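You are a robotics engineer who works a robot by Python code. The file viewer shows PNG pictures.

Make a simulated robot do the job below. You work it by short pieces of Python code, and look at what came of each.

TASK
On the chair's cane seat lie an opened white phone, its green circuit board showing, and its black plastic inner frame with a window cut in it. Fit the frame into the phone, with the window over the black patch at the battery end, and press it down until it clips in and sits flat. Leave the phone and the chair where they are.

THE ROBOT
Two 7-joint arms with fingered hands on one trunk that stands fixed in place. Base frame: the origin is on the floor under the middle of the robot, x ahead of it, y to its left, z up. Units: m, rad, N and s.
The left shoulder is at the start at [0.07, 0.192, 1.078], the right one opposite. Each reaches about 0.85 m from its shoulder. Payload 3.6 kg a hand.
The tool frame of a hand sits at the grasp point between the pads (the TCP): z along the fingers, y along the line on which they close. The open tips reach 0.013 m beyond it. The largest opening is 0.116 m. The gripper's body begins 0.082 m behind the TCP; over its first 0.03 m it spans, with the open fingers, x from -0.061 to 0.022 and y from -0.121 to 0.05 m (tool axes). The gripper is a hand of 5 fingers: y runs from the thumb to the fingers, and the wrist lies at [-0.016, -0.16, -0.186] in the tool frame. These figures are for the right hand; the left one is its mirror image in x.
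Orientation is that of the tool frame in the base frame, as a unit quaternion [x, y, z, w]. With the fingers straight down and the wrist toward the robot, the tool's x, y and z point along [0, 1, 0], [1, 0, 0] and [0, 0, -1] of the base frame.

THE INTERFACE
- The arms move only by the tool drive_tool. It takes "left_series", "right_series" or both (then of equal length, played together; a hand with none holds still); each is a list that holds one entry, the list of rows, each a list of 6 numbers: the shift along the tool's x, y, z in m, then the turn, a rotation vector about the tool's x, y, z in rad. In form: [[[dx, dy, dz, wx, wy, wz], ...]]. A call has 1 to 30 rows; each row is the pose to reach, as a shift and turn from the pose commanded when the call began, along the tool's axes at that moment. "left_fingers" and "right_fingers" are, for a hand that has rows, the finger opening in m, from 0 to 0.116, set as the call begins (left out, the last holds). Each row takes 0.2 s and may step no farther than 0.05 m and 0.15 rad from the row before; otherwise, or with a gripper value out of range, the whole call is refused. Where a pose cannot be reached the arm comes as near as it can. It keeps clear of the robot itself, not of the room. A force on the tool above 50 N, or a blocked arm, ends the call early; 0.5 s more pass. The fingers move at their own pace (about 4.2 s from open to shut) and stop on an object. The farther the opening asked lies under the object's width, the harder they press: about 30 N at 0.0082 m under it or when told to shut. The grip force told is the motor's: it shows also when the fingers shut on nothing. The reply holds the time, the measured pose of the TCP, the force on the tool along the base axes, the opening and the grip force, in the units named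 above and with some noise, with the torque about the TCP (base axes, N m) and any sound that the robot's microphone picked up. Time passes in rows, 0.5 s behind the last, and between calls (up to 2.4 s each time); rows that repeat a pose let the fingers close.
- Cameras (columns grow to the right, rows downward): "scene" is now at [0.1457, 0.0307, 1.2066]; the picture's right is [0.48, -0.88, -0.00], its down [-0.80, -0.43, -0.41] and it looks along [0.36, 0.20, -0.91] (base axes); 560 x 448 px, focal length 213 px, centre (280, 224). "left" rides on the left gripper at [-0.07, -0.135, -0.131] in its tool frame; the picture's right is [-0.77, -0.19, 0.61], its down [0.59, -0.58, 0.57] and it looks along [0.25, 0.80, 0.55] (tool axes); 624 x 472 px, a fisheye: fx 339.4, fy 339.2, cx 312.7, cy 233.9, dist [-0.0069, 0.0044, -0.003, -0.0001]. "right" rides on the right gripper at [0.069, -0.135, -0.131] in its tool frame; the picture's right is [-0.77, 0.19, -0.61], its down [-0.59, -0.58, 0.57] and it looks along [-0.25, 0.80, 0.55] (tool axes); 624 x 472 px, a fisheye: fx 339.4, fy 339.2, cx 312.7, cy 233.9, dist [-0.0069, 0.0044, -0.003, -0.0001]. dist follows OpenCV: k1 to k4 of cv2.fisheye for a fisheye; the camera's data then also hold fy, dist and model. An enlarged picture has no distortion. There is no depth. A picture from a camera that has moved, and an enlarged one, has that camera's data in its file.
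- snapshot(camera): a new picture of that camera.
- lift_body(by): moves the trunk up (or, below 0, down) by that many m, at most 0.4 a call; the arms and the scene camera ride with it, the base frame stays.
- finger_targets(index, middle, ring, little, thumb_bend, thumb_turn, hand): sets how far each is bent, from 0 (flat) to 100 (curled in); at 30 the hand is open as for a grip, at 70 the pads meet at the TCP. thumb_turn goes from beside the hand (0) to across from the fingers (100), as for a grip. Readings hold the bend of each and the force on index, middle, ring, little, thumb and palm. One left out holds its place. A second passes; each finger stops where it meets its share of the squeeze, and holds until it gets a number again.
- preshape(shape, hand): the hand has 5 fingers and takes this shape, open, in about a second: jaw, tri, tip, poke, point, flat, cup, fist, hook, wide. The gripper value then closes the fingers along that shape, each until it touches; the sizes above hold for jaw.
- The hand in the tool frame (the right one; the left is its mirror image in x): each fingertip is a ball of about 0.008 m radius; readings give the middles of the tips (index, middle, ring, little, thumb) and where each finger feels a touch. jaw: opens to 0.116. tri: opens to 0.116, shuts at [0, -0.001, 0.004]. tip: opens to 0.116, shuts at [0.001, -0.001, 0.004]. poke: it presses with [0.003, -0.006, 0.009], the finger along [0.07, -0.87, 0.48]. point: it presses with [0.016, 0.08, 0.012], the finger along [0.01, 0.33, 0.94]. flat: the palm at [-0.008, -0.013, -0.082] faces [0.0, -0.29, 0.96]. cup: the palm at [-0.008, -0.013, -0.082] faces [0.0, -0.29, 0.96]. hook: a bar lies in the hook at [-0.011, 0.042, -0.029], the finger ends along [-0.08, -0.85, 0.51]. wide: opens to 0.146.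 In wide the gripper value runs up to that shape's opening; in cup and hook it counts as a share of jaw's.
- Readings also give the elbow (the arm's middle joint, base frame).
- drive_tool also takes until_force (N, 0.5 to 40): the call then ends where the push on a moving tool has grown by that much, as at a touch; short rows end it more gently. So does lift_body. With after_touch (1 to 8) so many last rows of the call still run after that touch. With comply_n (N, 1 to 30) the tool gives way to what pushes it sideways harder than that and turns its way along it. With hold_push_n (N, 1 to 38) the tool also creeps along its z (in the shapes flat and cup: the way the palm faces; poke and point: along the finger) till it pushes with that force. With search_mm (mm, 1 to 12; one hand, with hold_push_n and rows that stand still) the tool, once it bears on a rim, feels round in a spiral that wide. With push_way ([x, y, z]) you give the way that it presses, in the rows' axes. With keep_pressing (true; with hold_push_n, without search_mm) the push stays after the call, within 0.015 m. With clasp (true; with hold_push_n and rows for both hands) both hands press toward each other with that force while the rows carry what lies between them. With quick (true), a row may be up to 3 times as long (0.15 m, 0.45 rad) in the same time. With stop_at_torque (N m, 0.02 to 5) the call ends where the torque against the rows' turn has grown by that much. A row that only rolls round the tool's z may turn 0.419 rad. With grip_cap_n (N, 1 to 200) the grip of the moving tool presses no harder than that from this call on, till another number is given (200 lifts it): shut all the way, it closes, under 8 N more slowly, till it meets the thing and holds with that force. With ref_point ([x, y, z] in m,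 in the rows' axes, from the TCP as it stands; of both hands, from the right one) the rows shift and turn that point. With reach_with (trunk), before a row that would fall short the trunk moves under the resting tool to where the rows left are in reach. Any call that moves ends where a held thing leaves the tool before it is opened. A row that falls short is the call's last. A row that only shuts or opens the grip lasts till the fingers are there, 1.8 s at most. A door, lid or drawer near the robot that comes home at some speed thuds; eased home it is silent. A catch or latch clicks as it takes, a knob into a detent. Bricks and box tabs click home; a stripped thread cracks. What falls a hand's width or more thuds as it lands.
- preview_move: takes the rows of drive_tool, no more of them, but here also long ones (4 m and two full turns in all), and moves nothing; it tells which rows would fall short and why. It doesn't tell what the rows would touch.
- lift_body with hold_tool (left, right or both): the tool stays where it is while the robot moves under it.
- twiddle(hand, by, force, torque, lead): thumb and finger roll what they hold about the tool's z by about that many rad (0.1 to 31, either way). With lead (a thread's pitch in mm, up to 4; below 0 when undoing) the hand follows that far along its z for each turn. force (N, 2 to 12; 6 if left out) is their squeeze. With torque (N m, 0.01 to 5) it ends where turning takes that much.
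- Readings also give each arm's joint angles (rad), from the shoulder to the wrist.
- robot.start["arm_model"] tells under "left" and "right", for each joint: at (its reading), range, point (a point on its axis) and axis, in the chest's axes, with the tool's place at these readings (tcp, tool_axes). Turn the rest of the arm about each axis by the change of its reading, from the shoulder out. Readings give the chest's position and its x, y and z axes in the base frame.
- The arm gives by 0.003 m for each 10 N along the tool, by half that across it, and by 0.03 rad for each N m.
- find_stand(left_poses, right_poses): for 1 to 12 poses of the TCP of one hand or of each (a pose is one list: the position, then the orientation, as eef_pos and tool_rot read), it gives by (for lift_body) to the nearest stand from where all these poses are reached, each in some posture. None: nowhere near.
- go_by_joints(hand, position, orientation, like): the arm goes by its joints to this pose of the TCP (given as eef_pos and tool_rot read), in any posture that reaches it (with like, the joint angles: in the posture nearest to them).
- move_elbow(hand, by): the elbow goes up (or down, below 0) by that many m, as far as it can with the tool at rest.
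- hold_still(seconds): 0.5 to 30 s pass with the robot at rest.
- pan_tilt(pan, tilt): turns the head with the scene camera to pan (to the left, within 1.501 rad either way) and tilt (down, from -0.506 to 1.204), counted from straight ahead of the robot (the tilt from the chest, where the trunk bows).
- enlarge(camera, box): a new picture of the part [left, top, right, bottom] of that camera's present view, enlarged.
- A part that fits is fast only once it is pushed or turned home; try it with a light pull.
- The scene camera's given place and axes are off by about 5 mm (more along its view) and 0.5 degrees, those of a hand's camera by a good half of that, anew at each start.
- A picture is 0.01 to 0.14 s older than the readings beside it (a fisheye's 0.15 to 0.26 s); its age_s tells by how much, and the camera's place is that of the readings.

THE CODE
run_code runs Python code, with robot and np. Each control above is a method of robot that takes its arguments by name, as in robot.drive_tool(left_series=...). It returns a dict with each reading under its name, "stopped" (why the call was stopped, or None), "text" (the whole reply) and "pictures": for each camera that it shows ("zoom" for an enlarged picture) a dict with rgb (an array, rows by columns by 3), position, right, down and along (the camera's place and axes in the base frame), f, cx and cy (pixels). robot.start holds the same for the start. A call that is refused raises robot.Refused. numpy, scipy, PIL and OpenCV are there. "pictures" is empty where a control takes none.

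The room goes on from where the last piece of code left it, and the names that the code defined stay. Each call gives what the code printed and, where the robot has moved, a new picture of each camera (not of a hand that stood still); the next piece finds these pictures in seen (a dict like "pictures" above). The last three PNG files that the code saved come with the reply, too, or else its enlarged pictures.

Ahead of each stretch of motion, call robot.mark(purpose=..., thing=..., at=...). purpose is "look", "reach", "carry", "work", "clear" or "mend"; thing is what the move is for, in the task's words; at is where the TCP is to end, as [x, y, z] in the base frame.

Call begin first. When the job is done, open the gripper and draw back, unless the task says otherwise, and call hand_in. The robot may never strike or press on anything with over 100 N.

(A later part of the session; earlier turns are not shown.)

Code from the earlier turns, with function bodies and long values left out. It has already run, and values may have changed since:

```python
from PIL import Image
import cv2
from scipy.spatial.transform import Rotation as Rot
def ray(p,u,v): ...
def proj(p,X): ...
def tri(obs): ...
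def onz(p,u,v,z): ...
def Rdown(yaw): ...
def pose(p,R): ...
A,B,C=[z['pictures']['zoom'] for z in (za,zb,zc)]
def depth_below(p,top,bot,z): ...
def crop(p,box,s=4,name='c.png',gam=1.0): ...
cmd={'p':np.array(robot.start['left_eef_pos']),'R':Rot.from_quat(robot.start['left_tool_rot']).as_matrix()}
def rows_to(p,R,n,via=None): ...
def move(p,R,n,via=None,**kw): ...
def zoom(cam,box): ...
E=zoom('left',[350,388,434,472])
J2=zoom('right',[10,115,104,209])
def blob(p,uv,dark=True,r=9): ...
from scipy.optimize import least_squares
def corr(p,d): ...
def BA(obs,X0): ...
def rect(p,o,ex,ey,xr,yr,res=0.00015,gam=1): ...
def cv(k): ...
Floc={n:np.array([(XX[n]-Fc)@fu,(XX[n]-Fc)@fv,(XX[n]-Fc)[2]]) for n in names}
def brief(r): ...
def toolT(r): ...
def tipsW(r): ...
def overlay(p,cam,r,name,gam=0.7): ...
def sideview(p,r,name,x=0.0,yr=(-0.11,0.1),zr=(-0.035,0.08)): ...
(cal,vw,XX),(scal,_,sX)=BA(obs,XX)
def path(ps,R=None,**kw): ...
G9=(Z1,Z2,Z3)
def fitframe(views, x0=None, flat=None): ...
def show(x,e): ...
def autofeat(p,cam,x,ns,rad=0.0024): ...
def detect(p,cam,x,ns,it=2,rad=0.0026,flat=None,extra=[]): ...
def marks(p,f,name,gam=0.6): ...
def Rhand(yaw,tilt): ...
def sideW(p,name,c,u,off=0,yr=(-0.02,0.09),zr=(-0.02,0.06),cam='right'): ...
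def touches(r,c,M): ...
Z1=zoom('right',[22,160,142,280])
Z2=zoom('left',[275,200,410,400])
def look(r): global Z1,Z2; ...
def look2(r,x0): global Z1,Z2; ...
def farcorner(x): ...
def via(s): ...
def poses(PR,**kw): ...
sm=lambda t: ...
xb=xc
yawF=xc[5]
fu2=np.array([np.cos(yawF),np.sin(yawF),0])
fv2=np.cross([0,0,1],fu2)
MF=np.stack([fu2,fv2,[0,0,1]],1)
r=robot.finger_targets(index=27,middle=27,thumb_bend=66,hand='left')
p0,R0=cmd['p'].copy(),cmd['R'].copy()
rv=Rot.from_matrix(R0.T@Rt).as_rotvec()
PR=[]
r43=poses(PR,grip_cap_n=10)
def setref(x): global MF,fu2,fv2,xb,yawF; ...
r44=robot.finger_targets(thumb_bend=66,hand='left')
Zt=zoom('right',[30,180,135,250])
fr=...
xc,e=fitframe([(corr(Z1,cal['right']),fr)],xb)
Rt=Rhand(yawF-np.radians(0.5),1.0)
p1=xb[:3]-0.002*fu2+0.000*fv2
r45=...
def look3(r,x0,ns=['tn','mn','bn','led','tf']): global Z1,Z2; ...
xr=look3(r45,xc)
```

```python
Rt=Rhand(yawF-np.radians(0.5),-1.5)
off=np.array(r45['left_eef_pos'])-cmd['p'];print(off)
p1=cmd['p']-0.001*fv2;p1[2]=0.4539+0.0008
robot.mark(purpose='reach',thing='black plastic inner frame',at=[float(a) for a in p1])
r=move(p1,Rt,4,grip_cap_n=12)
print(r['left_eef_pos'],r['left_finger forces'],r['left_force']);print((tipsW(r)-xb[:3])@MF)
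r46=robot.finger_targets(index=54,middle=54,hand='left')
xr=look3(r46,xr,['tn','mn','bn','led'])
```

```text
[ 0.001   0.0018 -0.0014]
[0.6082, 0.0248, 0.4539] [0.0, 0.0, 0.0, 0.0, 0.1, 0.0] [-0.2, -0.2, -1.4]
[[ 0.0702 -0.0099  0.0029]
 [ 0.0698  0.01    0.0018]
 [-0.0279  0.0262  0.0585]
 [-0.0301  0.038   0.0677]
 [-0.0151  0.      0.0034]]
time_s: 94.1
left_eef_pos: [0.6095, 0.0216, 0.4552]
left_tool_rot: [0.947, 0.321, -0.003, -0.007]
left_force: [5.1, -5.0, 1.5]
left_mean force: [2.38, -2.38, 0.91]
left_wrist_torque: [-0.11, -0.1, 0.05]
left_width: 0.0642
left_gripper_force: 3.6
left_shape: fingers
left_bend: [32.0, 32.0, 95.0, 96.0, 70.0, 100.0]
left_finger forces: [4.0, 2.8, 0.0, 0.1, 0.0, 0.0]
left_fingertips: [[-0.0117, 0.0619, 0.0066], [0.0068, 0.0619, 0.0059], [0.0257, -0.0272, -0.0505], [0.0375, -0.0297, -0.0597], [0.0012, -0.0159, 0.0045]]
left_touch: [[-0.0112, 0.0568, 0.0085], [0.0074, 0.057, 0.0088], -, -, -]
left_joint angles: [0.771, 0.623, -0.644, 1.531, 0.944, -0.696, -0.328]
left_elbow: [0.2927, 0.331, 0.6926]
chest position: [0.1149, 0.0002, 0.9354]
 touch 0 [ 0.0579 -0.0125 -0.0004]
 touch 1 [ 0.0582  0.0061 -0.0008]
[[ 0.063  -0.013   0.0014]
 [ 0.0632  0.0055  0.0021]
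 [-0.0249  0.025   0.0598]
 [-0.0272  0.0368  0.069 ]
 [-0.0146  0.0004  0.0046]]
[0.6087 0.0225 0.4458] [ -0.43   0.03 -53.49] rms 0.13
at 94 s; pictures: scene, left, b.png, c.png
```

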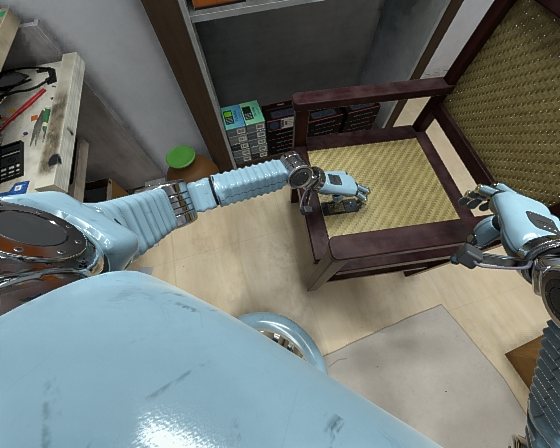

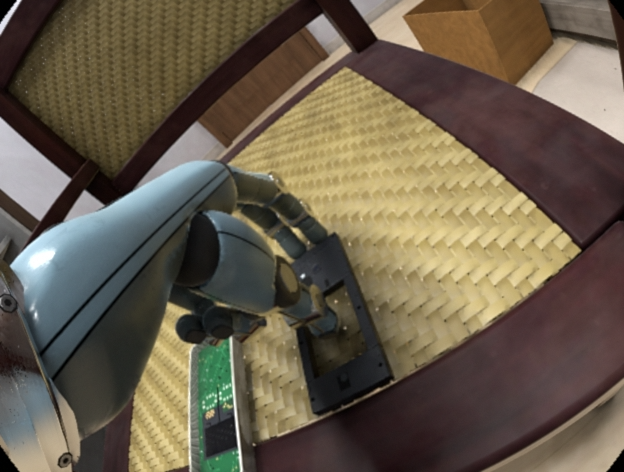

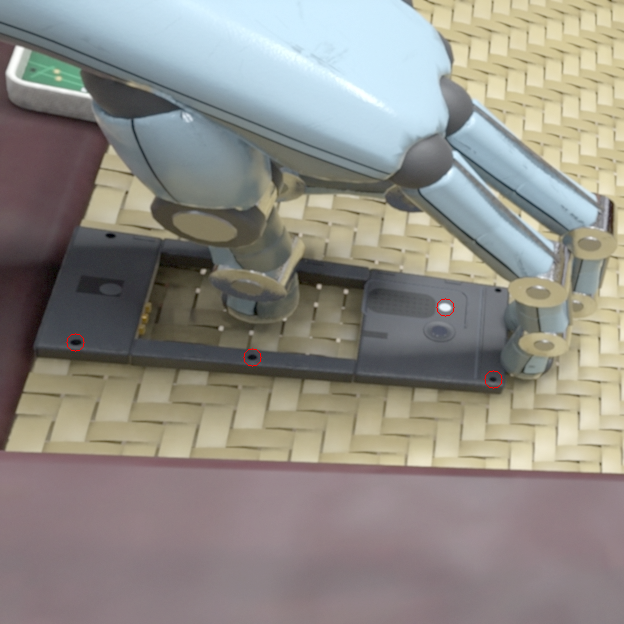

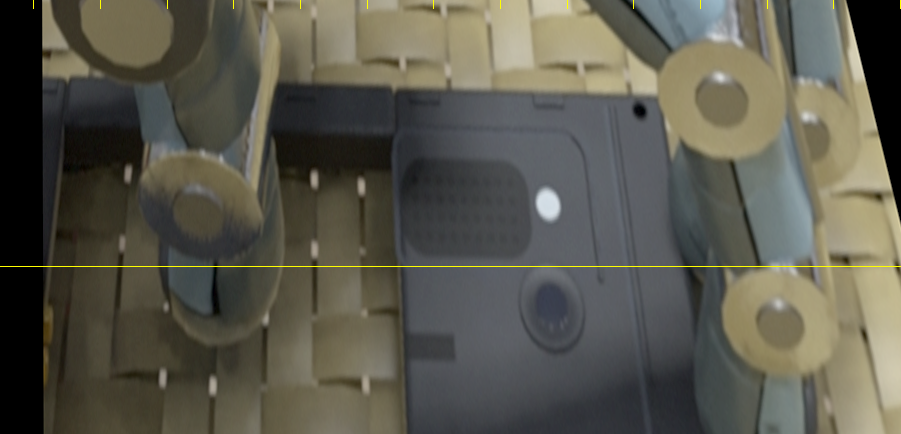

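```python
setref(xr)
fcp=np.array([0,0.040,0.008]);p0,R0=cmd['p'].copy(),cmd['R'].copy();PR=[];N=22
for i in range(1,N+1):
    t=i/N;b=sm((t-0.15)/0.7)
    R=Rot.from_rotvec(-np.radians(5)*b*fv2).as_matrix()@R0
    PR.append((p0+R0@fcp-R@fcp+0.018*t*fu2-0.0007*t*fv2+[0,0,0.0035*b],R))
r47=poses(PR)
xp=xr.copy();xp[2]+=0.0015;xp[4]=-np.radians(1.5)
xr=look3(r47,xp,['tn','mn','bn','led','bf'])
```

```text
time_s: 99.2
left_eef_pos: [0.6189, 0.0096, 0.4547]
left_tool_rot: [0.947, 0.32, 0.008, 0.032]
left_force: [3.6, -3.1, 1.4]
left_wrist_torque: [-0.11, -0.07, 0.05]
left_width: 0.0467
left_gripper_force: 3.2
left_shape: fingers
left_bend: [42.0, 43.0, 95.0, 96.0, 70.0, 100.0]
left_finger forces: [3.7, 2.2, 0.0, 0.1, 0.1, 0.0]
left_fingertips: [[-0.0134, 0.0464, 0.0107], [0.0067, 0.0468, 0.0086], [0.0257, -0.0272, -0.0505], [0.0375, -0.0297, -0.0597], [0.0, -0.0132, 0.0038]]
left_touch: [[-0.0142, 0.0445, 0.0149], [0.0067, 0.0412, 0.0113], -, -, -]
left_joint angles: [0.77, 0.599, -0.648, 1.478, 1.019, -0.595, -0.422]
left_elbow: [0.2935, 0.3217, 0.6862]
left joints allow a turn about the tool's z of: [0.873, -1.047]
chest position: [0.1147, 0.0004, 0.9354]
 touch 0 [ 0.0621 -0.0131 -0.0035]
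 touch 1 [ 0.0582  0.0078 -0.0002]
[[ 0.0637 -0.0122  0.0008]
 [ 0.0636  0.0079  0.0029]
 [-0.0144  0.0261  0.0569]
 [-0.0176  0.0379  0.0658]
 [ 0.0035  0.0003  0.0037]]
[0.6087 0.022  0.4463] [  0.53  -0.25 -54.  ] rms 0.13
at 99 s; pictures: scene, left, b.png, c.png
```

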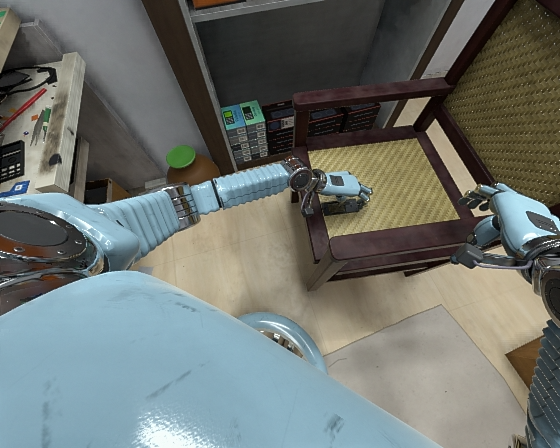

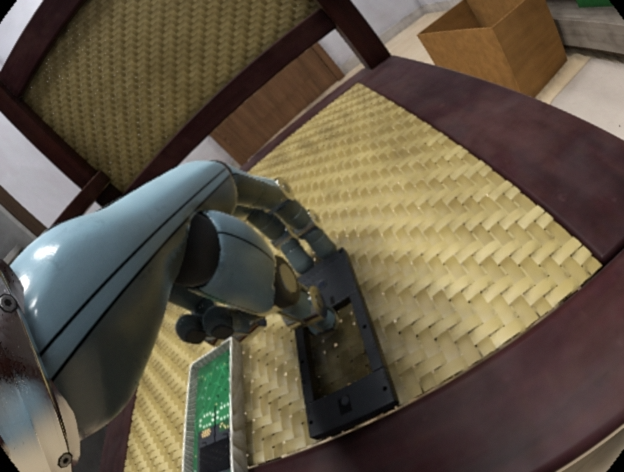

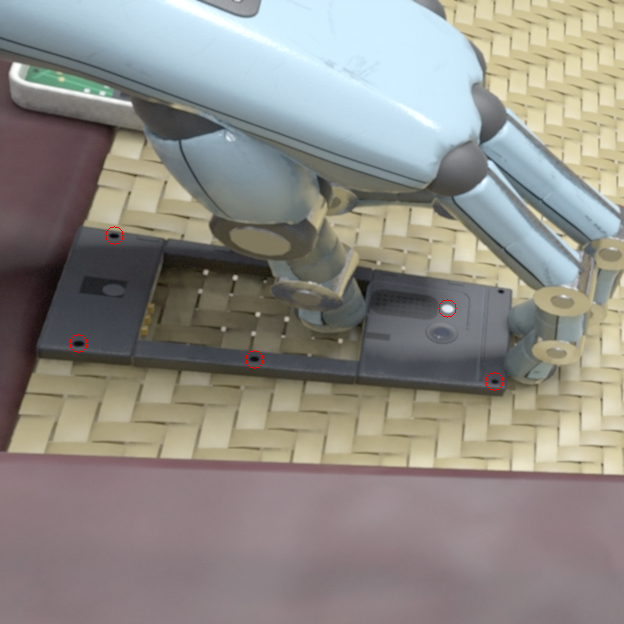

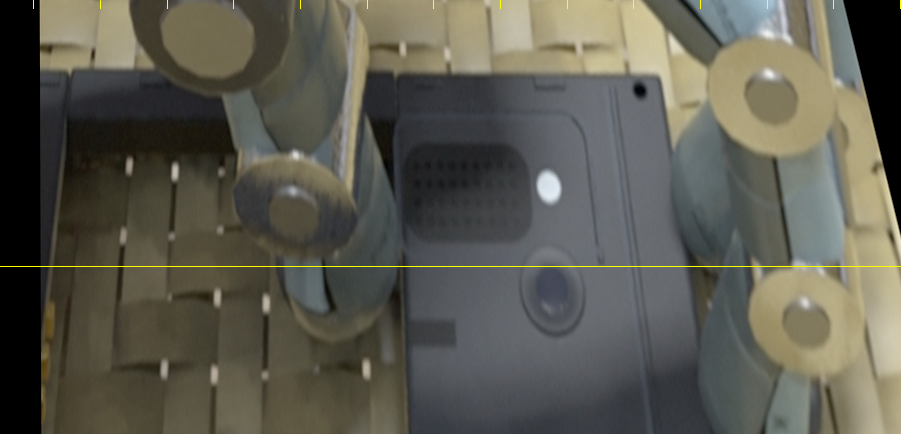

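```python
setref(xr)
piv=np.array([-0.0134,0.041,0.0115]);p0,R0=cmd['p'].copy(),cmd['R'].copy();PR=[];N=6
for i in range(1,N+1):
    b=sm(i/N)
    R=Rot.from_rotvec(-np.radians(6)*b*fu2).as_matrix()@R0
    PR.append((p0+R0@piv-R@piv,R))
print((np.array(r47['left_fingertips'])@(R-R0).T+PR[-1][0]-p0)@MF)
r48=poses(PR)
xr=look3(r48,xr,['tn','mn','bn','led','bf','tf'])
```

```text
[[-0.      0.0001 -0.    ]
 [-0.      0.0002 -0.0021]
 [-0.      0.0058 -0.0042]
 [-0.      0.0067 -0.0055]
 [-0.      0.0004 -0.0013]]
time_s: 100.9
left_eef_pos: [0.6201, 0.0106, 0.4549]
left_tool_rot: [0.945, 0.321, -0.04, 0.048]
left_force: [3.4, -2.7, 5.3]
left_wrist_torque: [-0.14, -0.18, 0.04]
left_width: 0.0471
left_gripper_force: 3.7
left_shape: fingers
left_bend: [43.0, 43.0, 95.0, 96.0, 61.0, 100.0]
left_finger forces: [2.7, 5.6, 0.0, 0.1, 0.0, 0.0]
left_fingertips: [[-0.0134, 0.0464, 0.0107], [0.0067, 0.0468, 0.0086], [0.0257, -0.0272, -0.0505], [0.0375, -0.0297, -0.0597], [0.0009, -0.0146, 0.004]]
left_touch: [[-0.0119, 0.0393, 0.0119], [0.0092, 0.0443, 0.0161], -, -, -]
left_joint angles: [0.803, 0.604, -0.646, 1.403, 1.22, -0.614, -0.518]
left_elbow: [0.3018, 0.321, 0.6899]
left joints allow a turn about the tool's z of: [0.698, 0.0]
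chest position: [0.1144, 0.0005, 0.9355]
 touch 0 [ 0.0562 -0.0094  0.0006]
 touch 1 [ 0.061   0.0113 -0.0055]
[[ 0.0632 -0.0106  0.0024]
 [ 0.063   0.0097  0.0024]
 [-0.0152  0.0325  0.0542]
 [-0.0186  0.0451  0.0619]
 [ 0.0016  0.0025  0.0036]]
[0.6069 0.0238 0.4464] [  0.15  -0.67 -53.5 ] rms 0.39
at 101 s; pictures: scene, left, b.png, c.png
```

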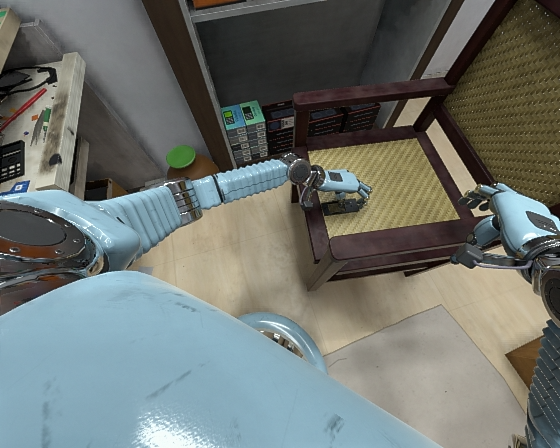

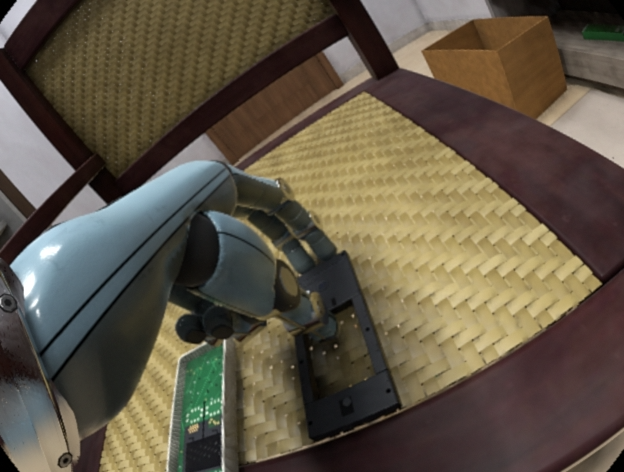

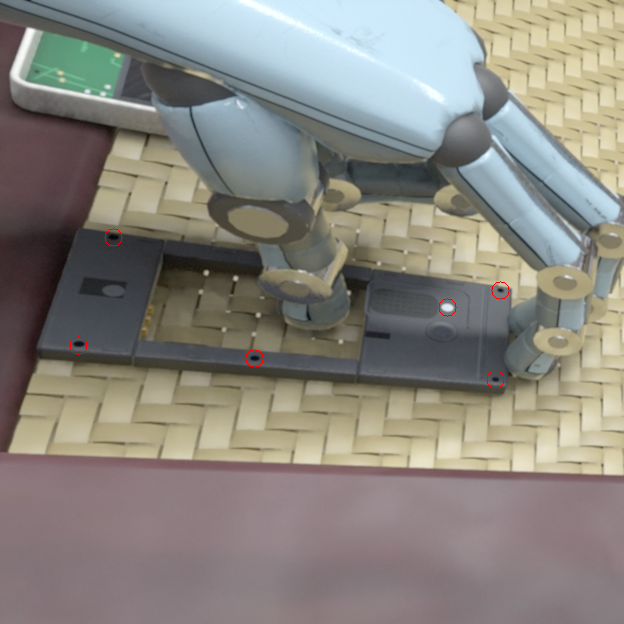

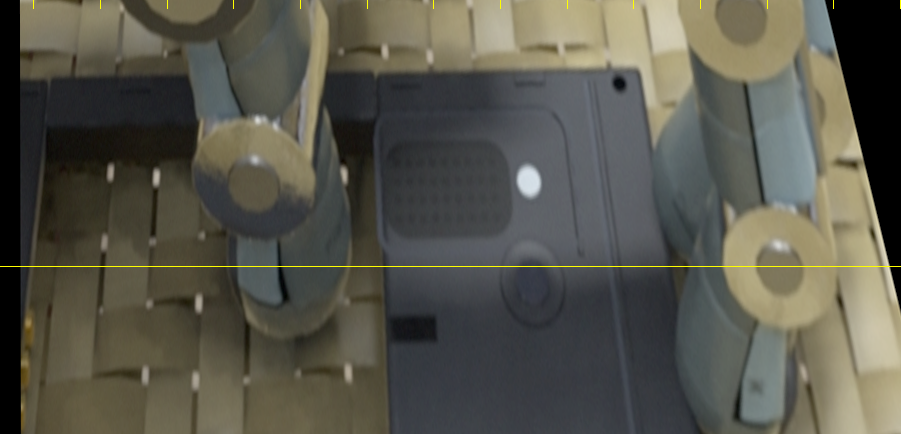

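```python
piv=np.array([0.0,-0.006,0.006]);p0,R0=cmd['p'].copy(),cmd['R'].copy();PR=[];N=12
for i in range(1,N+1):
    t=i/N;b=sm(t/0.55)
    R=Rot.from_rotvec(-np.radians(3.5)*b*fv2).as_matrix()@R0
    PR.append((p0+R0@piv-R@piv+0.008*t*fu2+[0,0,0.0012*b]-0.001*t*fv2,R))
r49=poses(PR)
xp=xr.copy();xp[2]+=0.001;xp[4]=-np.radians(1.3)
xr=look3(r49,xp,['tn','mn','bn','led','bf','tf'])
```

```text
time_s: 103.8
left_eef_pos: [0.6222, 0.0053, 0.4563]
left_tool_rot: [0.944, 0.319, -0.034, 0.075]
left_force: [2.0, -1.5, 3.9]
left_wrist_torque: [0.07, 0.01, 0.05]
left_width: 0.0485
left_gripper_force: 3.3
left_shape: fingers
left_bend: [47.0, 46.0, 95.0, 96.0, 61.0, 100.0]
left_finger forces: [2.9, 0.3, 0.1, 0.1, 3.3, 0.0]
left_fingertips: [[-0.0125, 0.0398, 0.0106], [0.0061, 0.0413, 0.0101], [0.0257, -0.0272, -0.0505], [0.0375, -0.0297, -0.0597], [-0.001, -0.0233, 0.0067]]
left_touch: [[-0.0112, 0.0341, 0.0121], -, -, -, [0.0023, -0.0287, 0.013]]
left_joint angles: [0.789, 0.59, -0.632, 1.379, 1.302, -0.572, -0.621]
left_elbow: [0.2971, 0.3191, 0.6863]
left joints allow a turn about the tool's z of: [0.698, 0.0]
chest position: [0.1145, 0.0006, 0.9354]
 touch 0 [ 0.0569 -0.0104  0.0034]
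 touch 4 [-0.0055  0.0011 -0.0065]
[[ 0.0624 -0.0113  0.0057]
 [ 0.0636  0.0073  0.0043]
 [-0.0122  0.0313  0.0537]
 [-0.016   0.044   0.0611]
 [-0.0009 -0.0014  0.0007]]
[0.6067 0.0237 0.4477] [  0.07  -1.81 -53.57] rms 0.32
at 104 s; pictures: scene, left, b.png, c.png
```

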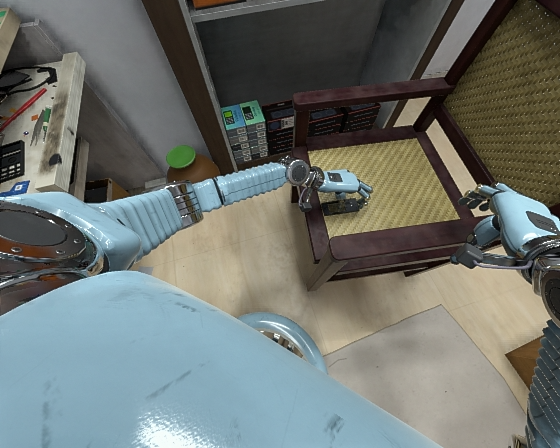

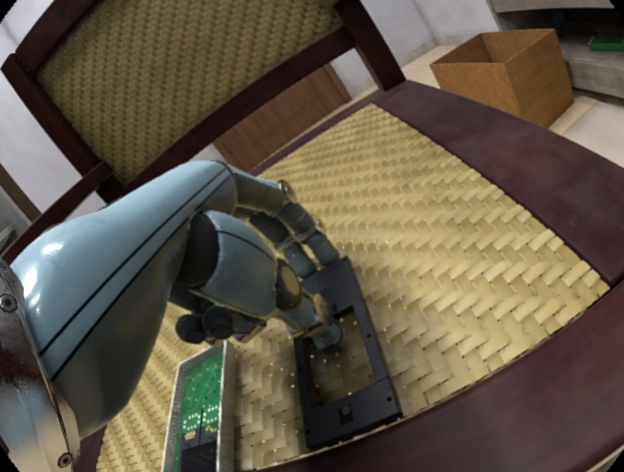

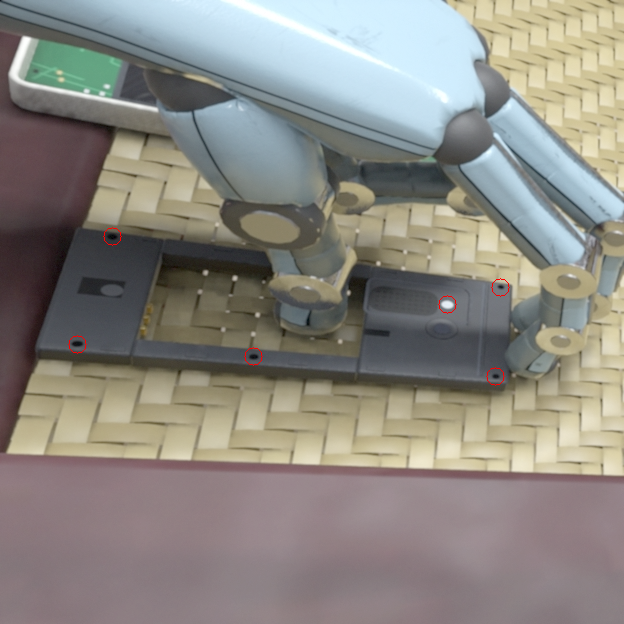

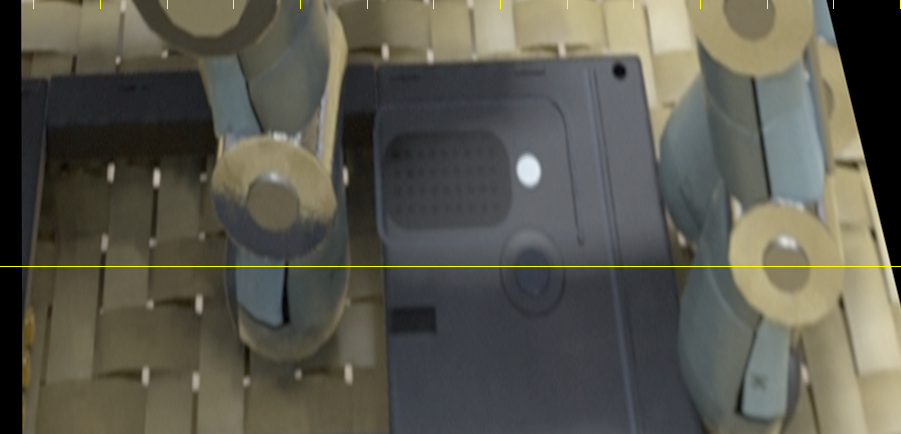

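```python
r=move(cmd['p']+[0,0,0.002],cmd['R'],3)
print(r['stopped'],r['left_finger forces'],r['left_force'],r['left_fingertips'])
r50=robot.finger_targets(index=58,middle=58,thumb_bend=70,thumb_turn=100,hand='left')
xp=xr.copy();xp[2]+=0.0005;xp[4]-=np.radians(0.5)
xr=look3(r50,xp,['tn','mn','bn','led','bf','tf'])
```

```text
None [3.3, 1.1, 0.0, 0.0, 0.1, 0.0] [3.7, -3.5, -0.1] [[-0.0131, 0.0388, 0.0121], [0.006, 0.0394, 0.0101], [0.0257, -0.0272, -0.0505], [0.0375, -0.0297, -0.0597], [0.0026, -0.0256, 0.0058]]
time_s: 106.1
left_eef_pos: [0.6214, 0.006, 0.4574]
left_tool_rot: [0.944, 0.319, -0.034, 0.075]
left_force: [1.2, -1.5, 0.1]
left_mean force: [1.85, -2.15, 0.36]
left_wrist_torque: [-0.02, 0.0, -0.08]
left_width: 0.0424
left_gripper_force: 4.2
left_shape: fingers
left_bend: [46.0, 47.0, 95.0, 96.0, 61.0, 100.0]
left_finger forces: [0.2, 5.1, 0.0, 0.0, 3.4, 0.0]
left_fingertips: [[-0.0088, 0.0411, 0.0085], [0.009, 0.0399, 0.0095], [0.0257, -0.0272, -0.0505], [0.0375, -0.0297, -0.0597], [0.001, -0.0146, 0.0052]]
left_touch: [-, [0.0088, 0.0345, 0.0104], -, -, [0.0, -0.0092, 0.0069]]
left_joint angles: [0.785, 0.592, -0.632, 1.386, 1.302, -0.572, -0.621]
left_elbow: [0.2949, 0.318, 0.6875]
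chest position: [0.1147, 0.0006, 0.9354]
 touch 1 [0.0558 0.0095 0.004 ]
 touch 4 [ 0.0121 -0.0002  0.0032]
[[ 0.0624 -0.0076  0.0086]
 [ 0.061   0.0099  0.0055]
 [-0.0132  0.0311  0.0548]
 [-0.017   0.0437  0.0622]
 [ 0.0065  0.0008  0.0041]]
[0.6074 0.0241 0.4482] [ -2.73  -1.08 -53.21] rms 0.19
at 106 s; pictures: scene, left, b.png, c.png
```

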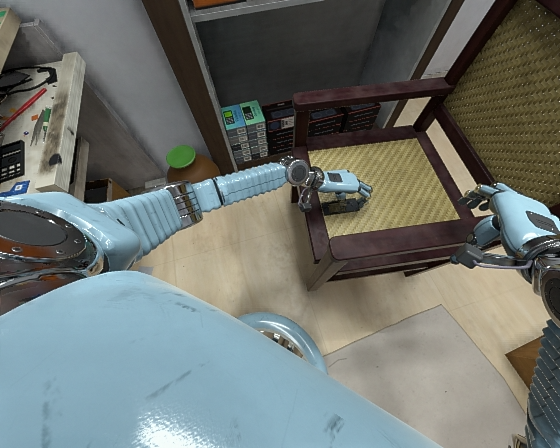

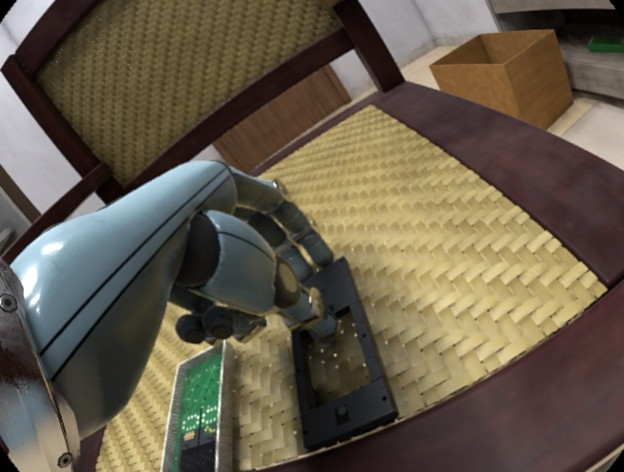

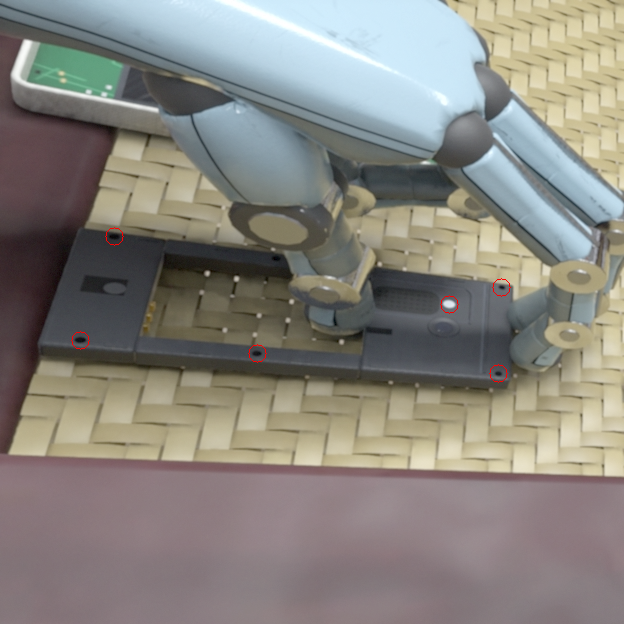

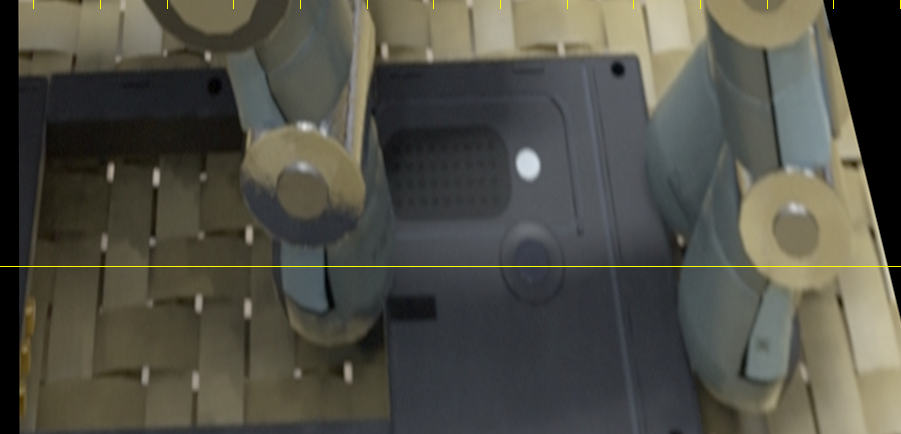

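```python
robot.mark(purpose='carry',thing='black plastic inner frame',at=[0.69,0.084,0.475])
dp=np.array([0,0,0.007])+0.0015*fu2
r51=move(cmd['p']+dp,cmd['R'],6)
brief(r51);touches(r51,xb[:3],MF);print((tipsW(r51)-xb[:3])@MF)
Z1=zoom('right',[15,160,135,280]);Z2=zoom('left',[275,235,420,460])
```

```text
time_s: 107.6
left_eef_pos: [0.6229, 0.0046, 0.4631]
left_tool_rot: [0.944, 0.319, -0.034, 0.075]
left_force: [-0.3, 0.6, 0.3]
left_wrist_torque: [-0.05, -0.03, 0.01]
left_width: 0.0423
left_gripper_force: 4.2
left_shape: fingers
left_bend: [46.0, 47.0, 95.0, 96.0, 61.0, 100.0]
left_finger forces: [0.0, 4.1, 0.1, 0.1, 4.2, 0.0]
left_fingertips: [[-0.0088, 0.0411, 0.0085], [0.009, 0.0399, 0.0095], [0.0257, -0.0272, -0.0505], [0.0375, -0.0297, -0.0597], [0.001, -0.0146, 0.0052]]
left_touch: [-, [0.0094, 0.034, 0.0116], -, -, [0.0006, -0.0096, 0.0069]]
left_joint angles: [0.791, 0.597, -0.63, 1.405, 1.279, -0.581, -0.586]
left_elbow: [0.3002, 0.3179, 0.6863]
left joints allow a turn about the tool's z of: [0.698, 0.0]
chest position: [0.1146, 0.0006, 0.9354]
 touch 1 [0.0574 0.0103 0.0084]
 touch 4 [0.0137 0.0008 0.0088]
[[ 0.0644 -0.0072  0.0143]
 [ 0.063   0.0103  0.0112]
 [-0.0112  0.0315  0.0605]
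 [-0.015   0.0441  0.0679]
 [ 0.0085  0.0012  0.0098]]
at 108 s; pictures: scene, left, 255_zoom.png, 256_zoom.png
```

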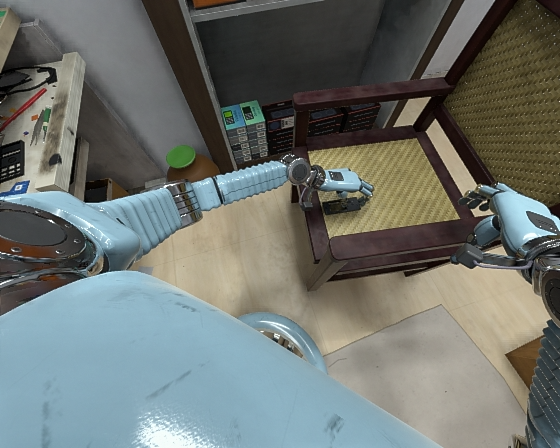

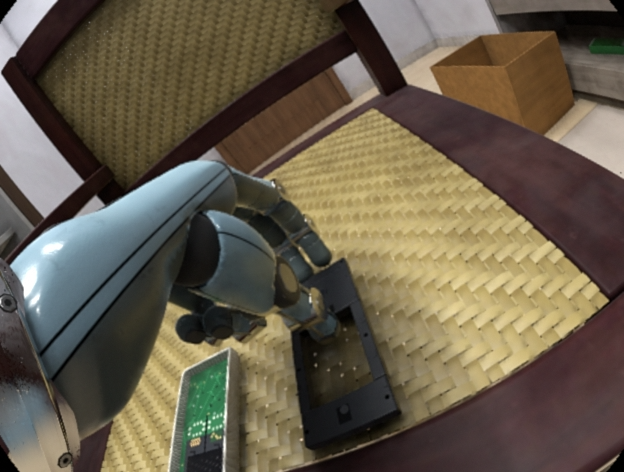

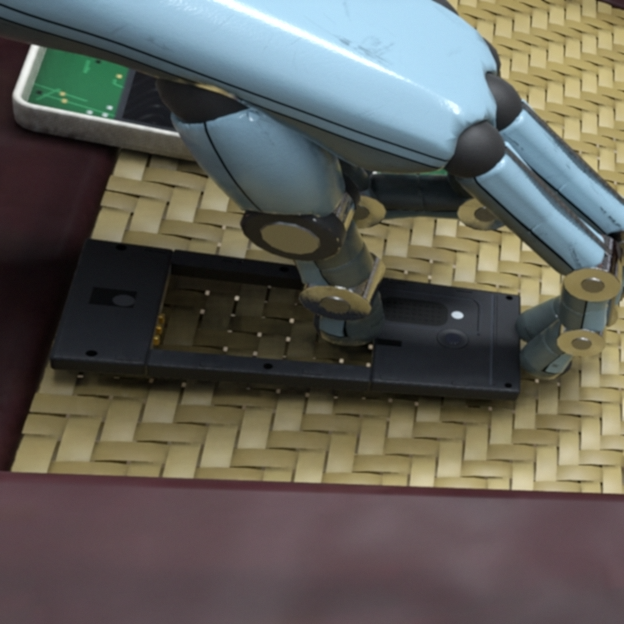

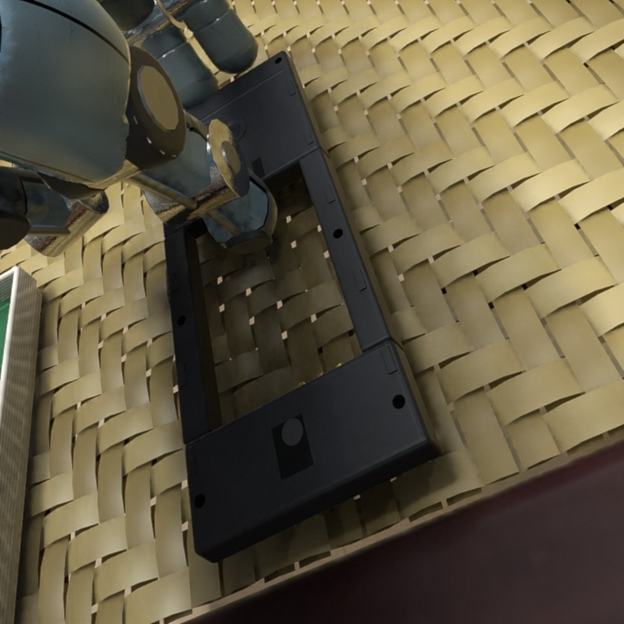

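```python
from scipy.ndimage import map_coordinates, gaussian_filter1d
fr={n:blob(Z1,q,n!='led',6 if n!='led' else 10) for n,q in [('tn',(508,385)),('tf',(509,297)),('mn',(268,366)),('bf',(121,247)),('bn',(91,353)),('led',(457,315)),('mf',(284,269))]}
fl={n:blob(Z2,q,True,r) for n,q,r in [('tn',(278,59),7),('mn',(338,233),10),('mf',(182,320),8),('bf',(200,500),11),('bn',(398,401),12)]}
xr,e=fitframe([(corr(Z1,cal['right']),fr)],xr);show(xr,e)
xl,e=fitframe([(corr(Z2,cal['left']),fl)],xr);show(xl,e)
H51=(Z1,Z2,fr,fl,xr,xl)
def prect(v,x,z=None,res=0.00015,gam=1,xr_=(-0.075,0.075),yr_=(-0.036,0.036)):
    u=np.array([np.cos(x[3]),np.sin(x[3]),0]);return rect(v,np.array([x[0],x[1],x[2] if z is None else z]),u,np.cross([0,0,1],u),xr_,yr_,res,gam)
ph=np.array([0.675,0.101,0.4515,np.radians(-52.45)])
def profile(v,x,side,rng,half=(0.059,0.025),span=0.005):
    u=np.array([np.cos(x[3]),np.sin(x[3]),0]);w=np.cross([0,0,1],u)
    nrm,tan,d={'top':(u,w,half[0]),'bat':(-u,w,half[0]),'far':(w,u,half[1]),'near':(-w,u,half[1])}[side]
    s=np.arange(-span,span,0.00005);t=np.linspace(rng[0],rng[1],40)
    P=x[:3]+(d+s)[:,None,None]*nrm+t[None,:,None]*tan
    uv=proj(v,P.reshape(-1,3));g=v['rgb'].astype(float).min(2)
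    return d+s,map_coordinates(g,[uv[:,1],uv[:,0]],order=1).reshape(len(s),-1).mean(1)
def band(s,g):
    i=np.argmax(gaussian_filter1d(g,8));dg=gaussian_filter1d(g,2,order=1)
    lo=max(0,i-32);a=lo+np.argmax(dg[lo:i+1]);b=i+np.argmin(dg[i:i+32]);return s[a],s[b]
views={'A':corr(A,cal['left']+vw['B']),'E':corr(E,cal['left']+vw['D']),'C':corr(C,cal['right']+vw['Fz']),'J2':corr(J2,cal['right']+vw['J']),'G9':corr(G9[2],cal['left'])}
for k,v in views.items():
    out=[]
    for side,rng in (('near',(-0.04,-0.025)),('near',(0.025,0.04)),('far',(-0.03,-0.02)),('far',(0.025,0.035)),('top',(-0.015,0.005)),('bat',(-0.015,0.005))):
        a,b=band(*profile(v,ph,side,rng));out.append('%s %.2f-%.2f'%(side,a*1e3,b*1e3))
    print(k,out)
ZP=zoom('left',[140,335,275,470])
Image.fromarray(np.vstack([prect(corr(ZP,cal['left']),ph),prect(views['G9'],ph)])).save('a.png')
```

```text
[0.6081 0.0221 0.4541] [ -1.22  -0.58 -52.21] rms 0.19
[0.6085 0.0222 0.4548] [ -0.88  -0.99 -52.38] rms 0.24
A ['near 23.15-24.90', 'near 23.15-24.95', 'far 25.65-27.45', 'far 25.55-27.40', 'top 60.20-62.15', 'bat 55.85-57.65']
E ['near 24.30-25.90', 'near 24.00-25.65', 'far 24.45-26.15', 'far 24.65-26.35', 'top 59.25-60.90', 'bat 54.00-54.00']
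C ['near 22.70-24.60', 'near 22.85-24.75', 'far 25.60-27.50', 'far 25.45-27.35', 'top 58.70-60.50', 'bat 57.90-59.75']
J2 ['near 22.60-24.45', 'near 22.70-24.55', 'far 25.80-27.75', 'far 25.60-27.55', 'top 58.80-60.60', 'bat 57.95-59.75']
G9 ['near 20.80-22.85', 'near 20.65-22.60', 'far 28.35-29.95', 'far 28.35-29.95', 'top 59.05-60.90', 'bat 54.00-54.00']
at 108 s; pictures: a.png
```

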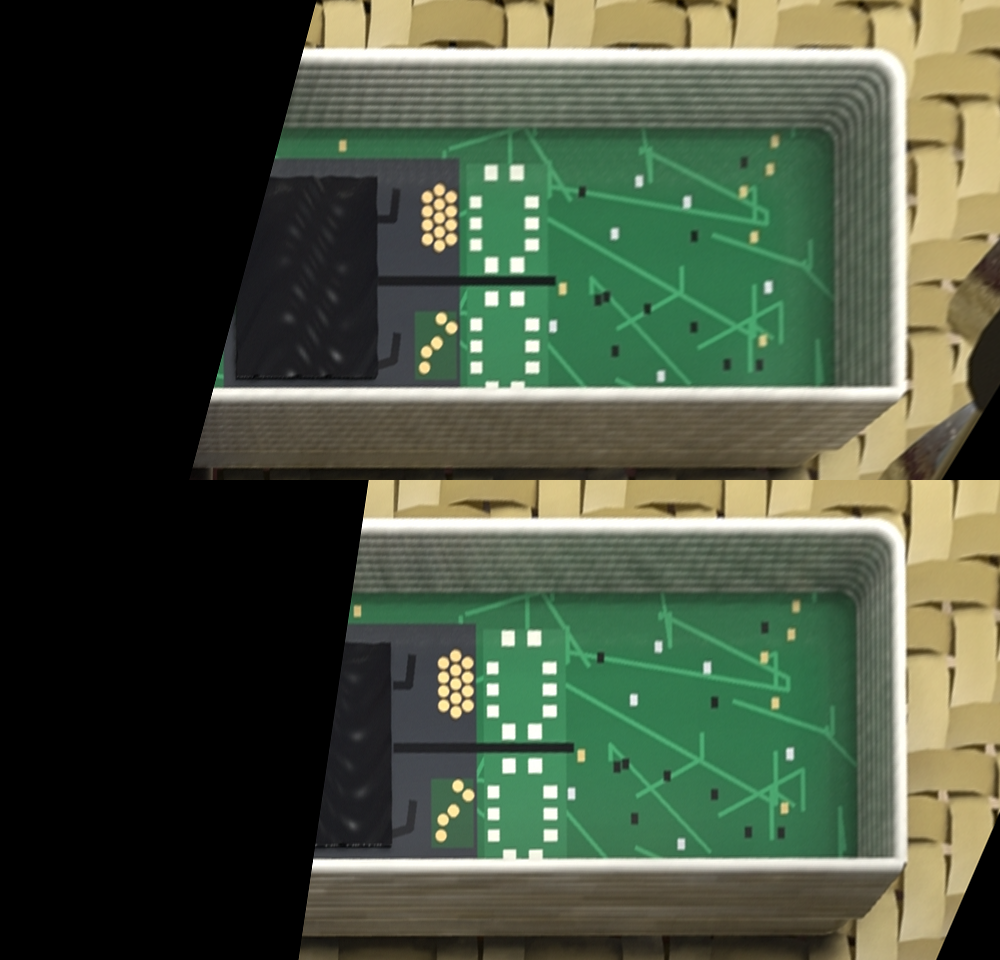

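```python
ph=np.array([0.6753,0.1007,0.4528,np.radians(-52.45)])
def FR(x): return Rot.from_euler('xyz',x[3:]).as_matrix()
def carry_target(xnow,xgoal):
    dR=FR(xgoal)@FR(xnow).T
    return xgoal[:3]+dR@(cmd['p']-xnow[:3]),dR@cmd['R']
xn=(xr+xl)/2
xg=np.r_[ph[0],ph[1],0.4528+0.0068+0.0048,0,np.radians(-0.8),ph[3]]
p1,R1=carry_target(xn,xg);print(p1)
robot.mark(purpose='carry',thing='black plastic inner frame',at=[float(a) for a in p1])
p0,R0=cmd['p'].copy(),cmd['R'].copy();rv=Rot.from_matrix(R0.T@R1).as_rotvec();PR=[];N=16
for i in range(1,N+1):
    t=i/N;b=sm((t-0.15)/0.8);q=p0+(p1-p0)*b
    q[2]=p0[2]+(p1[2]+0.006-p0[2])*sm(t/0.35)-0.006*sm((t-0.7)/0.3)
    PR.append((q,R0@Rot.from_rotvec(rv*b).as_matrix()))
r52=poses(PR+PR[-1:])
brief(r52)
Z1=zoom('right',[8,115,108,205]);Z2=zoom('left',[275,235,425,465])
for n,z in (('a.png',Z1),('b.png',Z2)): marks(z,{},n,0.7)
```

```text
[0.6892 0.0808 0.4738]
time_s: 111.1
left_eef_pos: [0.6883, 0.0819, 0.4732]
left_tool_rot: [0.946, 0.317, -0.023, 0.07]
left_force: [-0.3, -1.0, -0.8]
left_wrist_torque: [0.01, -0.03, 0.02]
left_width: 0.0423
left_gripper_force: 4.4
left_shape: fingers
left_bend: [46.0, 47.0, 95.0, 96.0, 61.0, 100.0]
left_finger forces: [0.0, 4.1, 0.1, 0.2, 4.2, 0.0]
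left_fingertips: [[-0.0088, 0.0411, 0.0085], [0.009, 0.0399, 0.0095], [0.0257, -0.0272, -0.0505], [0.0375, -0.0297, -0.0597], [0.001, -0.0146, 0.0052]]
left_touch: [-, [0.0087, 0.0342, 0.0107], -, -, [0.0011, -0.0088, 0.0063]]
left_joint angles: [0.906, 0.613, -0.494, 1.093, 1.604, -0.733, -1.0]
left_elbow: [0.3318, 0.3185, 0.7139]
left joints allow a turn about the tool's z of: [0.349, -0.175]
chest position: [0.1146, 0.0007, 0.9354]
at 111 s; pictures: scene, left, a.png, b.png
```

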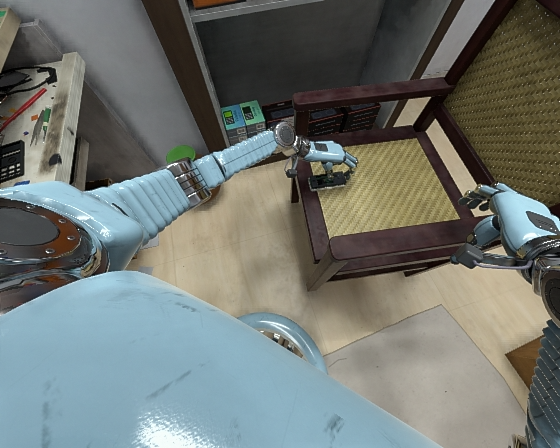

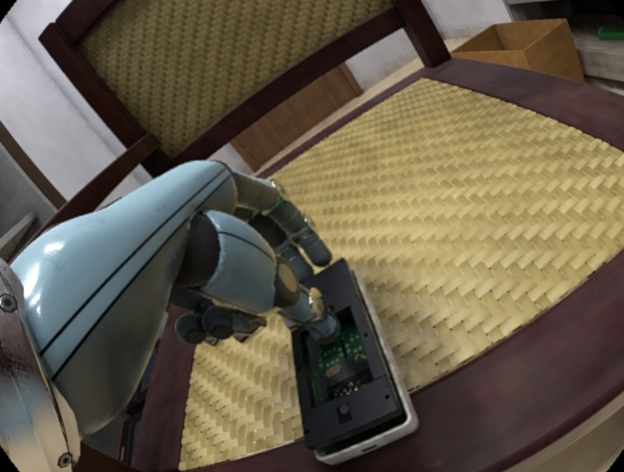

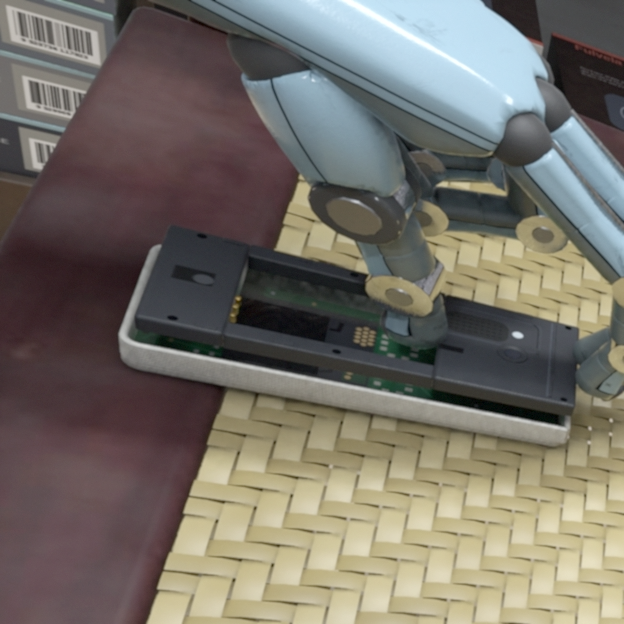

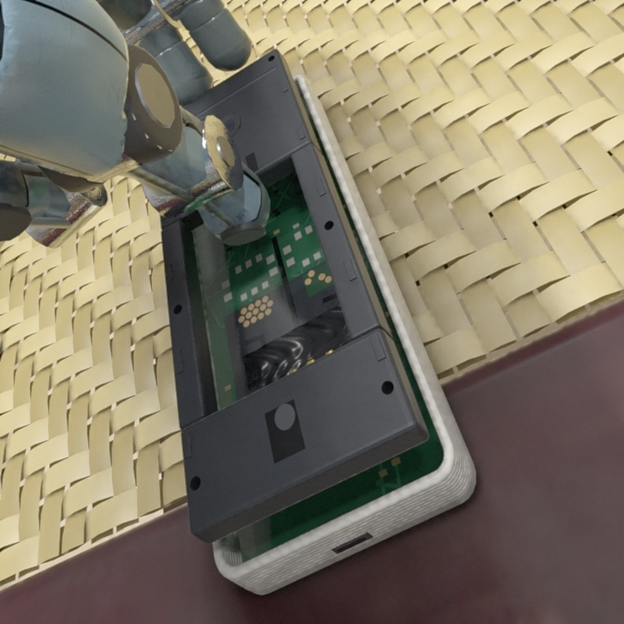

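```python
Li,Wi,wall=0.1168/2,0.0486/2,0.0017
def edgepts(v,x6,side,ts,d,sign,span=0.0035):
    # strongest step (sign>0: dark->bright going outward) near distance d on that side; returns pixels
    R=FR(x6);u,w=R[:,0],R[:,1]
    nrm,tan={'top':(u,w),'bat':(-u,w),'far':(w,u),'near':(-w,u)}[side]
    g=v['rgb'].astype(float).min(2);out=[]
    for t0 in ts:
        s=np.arange(-span,span,0.00003);t=t0+np.linspace(-0.0015,0.0015,9)
        P=x6[:3]+(d+s)[:,None,None]*nrm+t[None,:,None]*tan;uv=proj(v,P.reshape(-1,3))
        pr=map_coordinates(g,[uv[:,1],uv[:,0]],order=1).reshape(len(s),-1).mean(1)
        dg=sign*gaussian_filter1d(pr,5,order=1);i=np.argmax(dg)
        out.append((side,d,proj(v,x6[:3]+(d+s[i])*nrm+t0*tan)[0]))
    return out
def edgeres(v,x6,pts):
    R=FR(x6);r=[]
    for side,d,uv in pts:
        o,dd=ray(v,*uv);P=o+dd*((x6[:3]-o)@R[:,2])/(dd@R[:,2]);l=R.T@(P-x6[:3])
        r.append({'top':l[0],'bat':-l[0],'far':l[1],'near':-l[1]}[side]-d)
    return np.array(r)
ph6=np.r_[ph[:3],0,0,ph[3]]
def relpose(ZL,ZR,fl,fr,x0,ph0,spanL=0.0035):
    vl=corr(ZL,cal['left']);vr=corr(ZR,cal['right'])
    xl,e=fitframe([(vl,fl)],x0);show(xl,e);xr,e=fitframe([(vr,fr)],x0);show(xr,e)
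    ns=list(fr);Pw=xl[:3]+np.array([Floc[n] for n in ns])@FR(xl).T
    def sh(d): q=dict(vr);q['position']=vr['position']+d;return q
    s=least_squares(lambda d:np.r_[(proj(sh(d),Pw)-np.array([fr[n] for n in ns])).ravel()/0.3,d/0.002],np.zeros(3),x_scale=0.001);vr2=sh(s.x);print('right shift',s.x,np.sqrt(np.mean(s.fun**2)))
    eL=edgepts(vl,ph0,'near',np.linspace(-0.048,0.04,9),Wi,1,spanL)+edgepts(vl,ph0,'bat',np.linspace(-0.016,0.016,5),Li,1,spanL)
    eR=edgepts(vr2,ph0,'near',[-0.05,-0.028,-0.02,-0.012,0.02,0.03,0.04,0.05],Wi,1)+edgepts(vr2,ph0,'bat',np.linspace(-0.018,0.01,4),Li+wall,-1)
    f=lambda x:np.r_[edgeres(vl,x,eL)/0.0001,edgeres(vr2,x,eR)/0.0001,x[3]/0.003,x[4]/0.005]
    s=least_squares(f,ph0,x_scale=0.001,loss='soft_l1');xp=s.x
    print('res',s.fun.round(1));print('phone',end=' ');show(xp,0)
    Rp=FR(xp);d=Rp.T@(xl[:3]-0.0068*FR(xl)[:,2]-xp[:3]);ang=Rot.from_matrix(Rp.T@FR(xl)).as_euler('xyz',degrees=True)
    print('frame bottom centre in phone (mm)',(d*1e3).round(2),'roll,pitch,yaw',ang.round(2))
    for v,pts,nm in ((vl,eL,'a.png'),(vr2,eR,'b.png')):
        im=cv2.resize((255*(v['rgb']/255.)**0.7).astype(np.uint8),None,fx=1.6,fy=1.6,interpolation=cv2.INTER_CUBIC)
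        def poly(P,c): cv2.polylines(im,[np.round((proj(v,P)+0.5)*1.6*16-8).astype(np.int32)],True,c,1,cv2.LINE_AA,4)
        sq=np.array([[1,1,0],[1,-1,0],[-1,-1,0],[-1,1,0]])
        poly(xp[:3]+(sq*[Li,Wi,0])@Rp.T,(255,0,0));poly(xl[:3]+(sq*[0.058,0.02385,0]+[0,0,-0.0068])@FR(xl).T,(0,255,255))
        Image.fromarray(im).save(nm)
    return xl,xp
fr={n:blob(Z1,q,n!='led',6 if n!='led' else 10) for n,q in [('tn',(563,400)),('tf',(568,327)),('mn',(336,353)),('bf',(202,236)),('bn',(172,318)),('led',(517,335))]}
fl={n:blob(Z2,q,True,r) for n,q,r in [('tn',(271,58),7),('mn',(329,225),10),('mf',(178,309),8),('bf',(196,483),11),('bn',(387,387),12)]}
xl,xph=relpose(Z2,Z1,fl,fr,xg,ph6)
```

```text
[0.6756 0.101  0.4665] [  0.4   -0.8  -52.61] rms 0.25
[0.675  0.0999 0.4654] [  0.07  -0.43 -52.44] rms 0.18
right shift [0.0005 0.001  0.0011] 1.1314501664465233
res [-0.  -0.2 -0.   0.1 -0.3 -0.1  0.  -0.1  0.3 -0.1  0.1 -0.1 -0.2 -0.  -0.1  0.1  0.   0.3  0.   0.3 -0.1 -0.1 -0.6  0.1  0.1  0.8  0.3  1.3]
phone [0.6751 0.1028 0.4537] [  0.05   0.38 -52.12] rms 0
frame bottom centre in phone (mm) [ 1.79 -0.68  6.08] roll,pitch,yaw [ 0.36 -1.18 -0.49]
at 111 s; pictures: a.png, b.png
```

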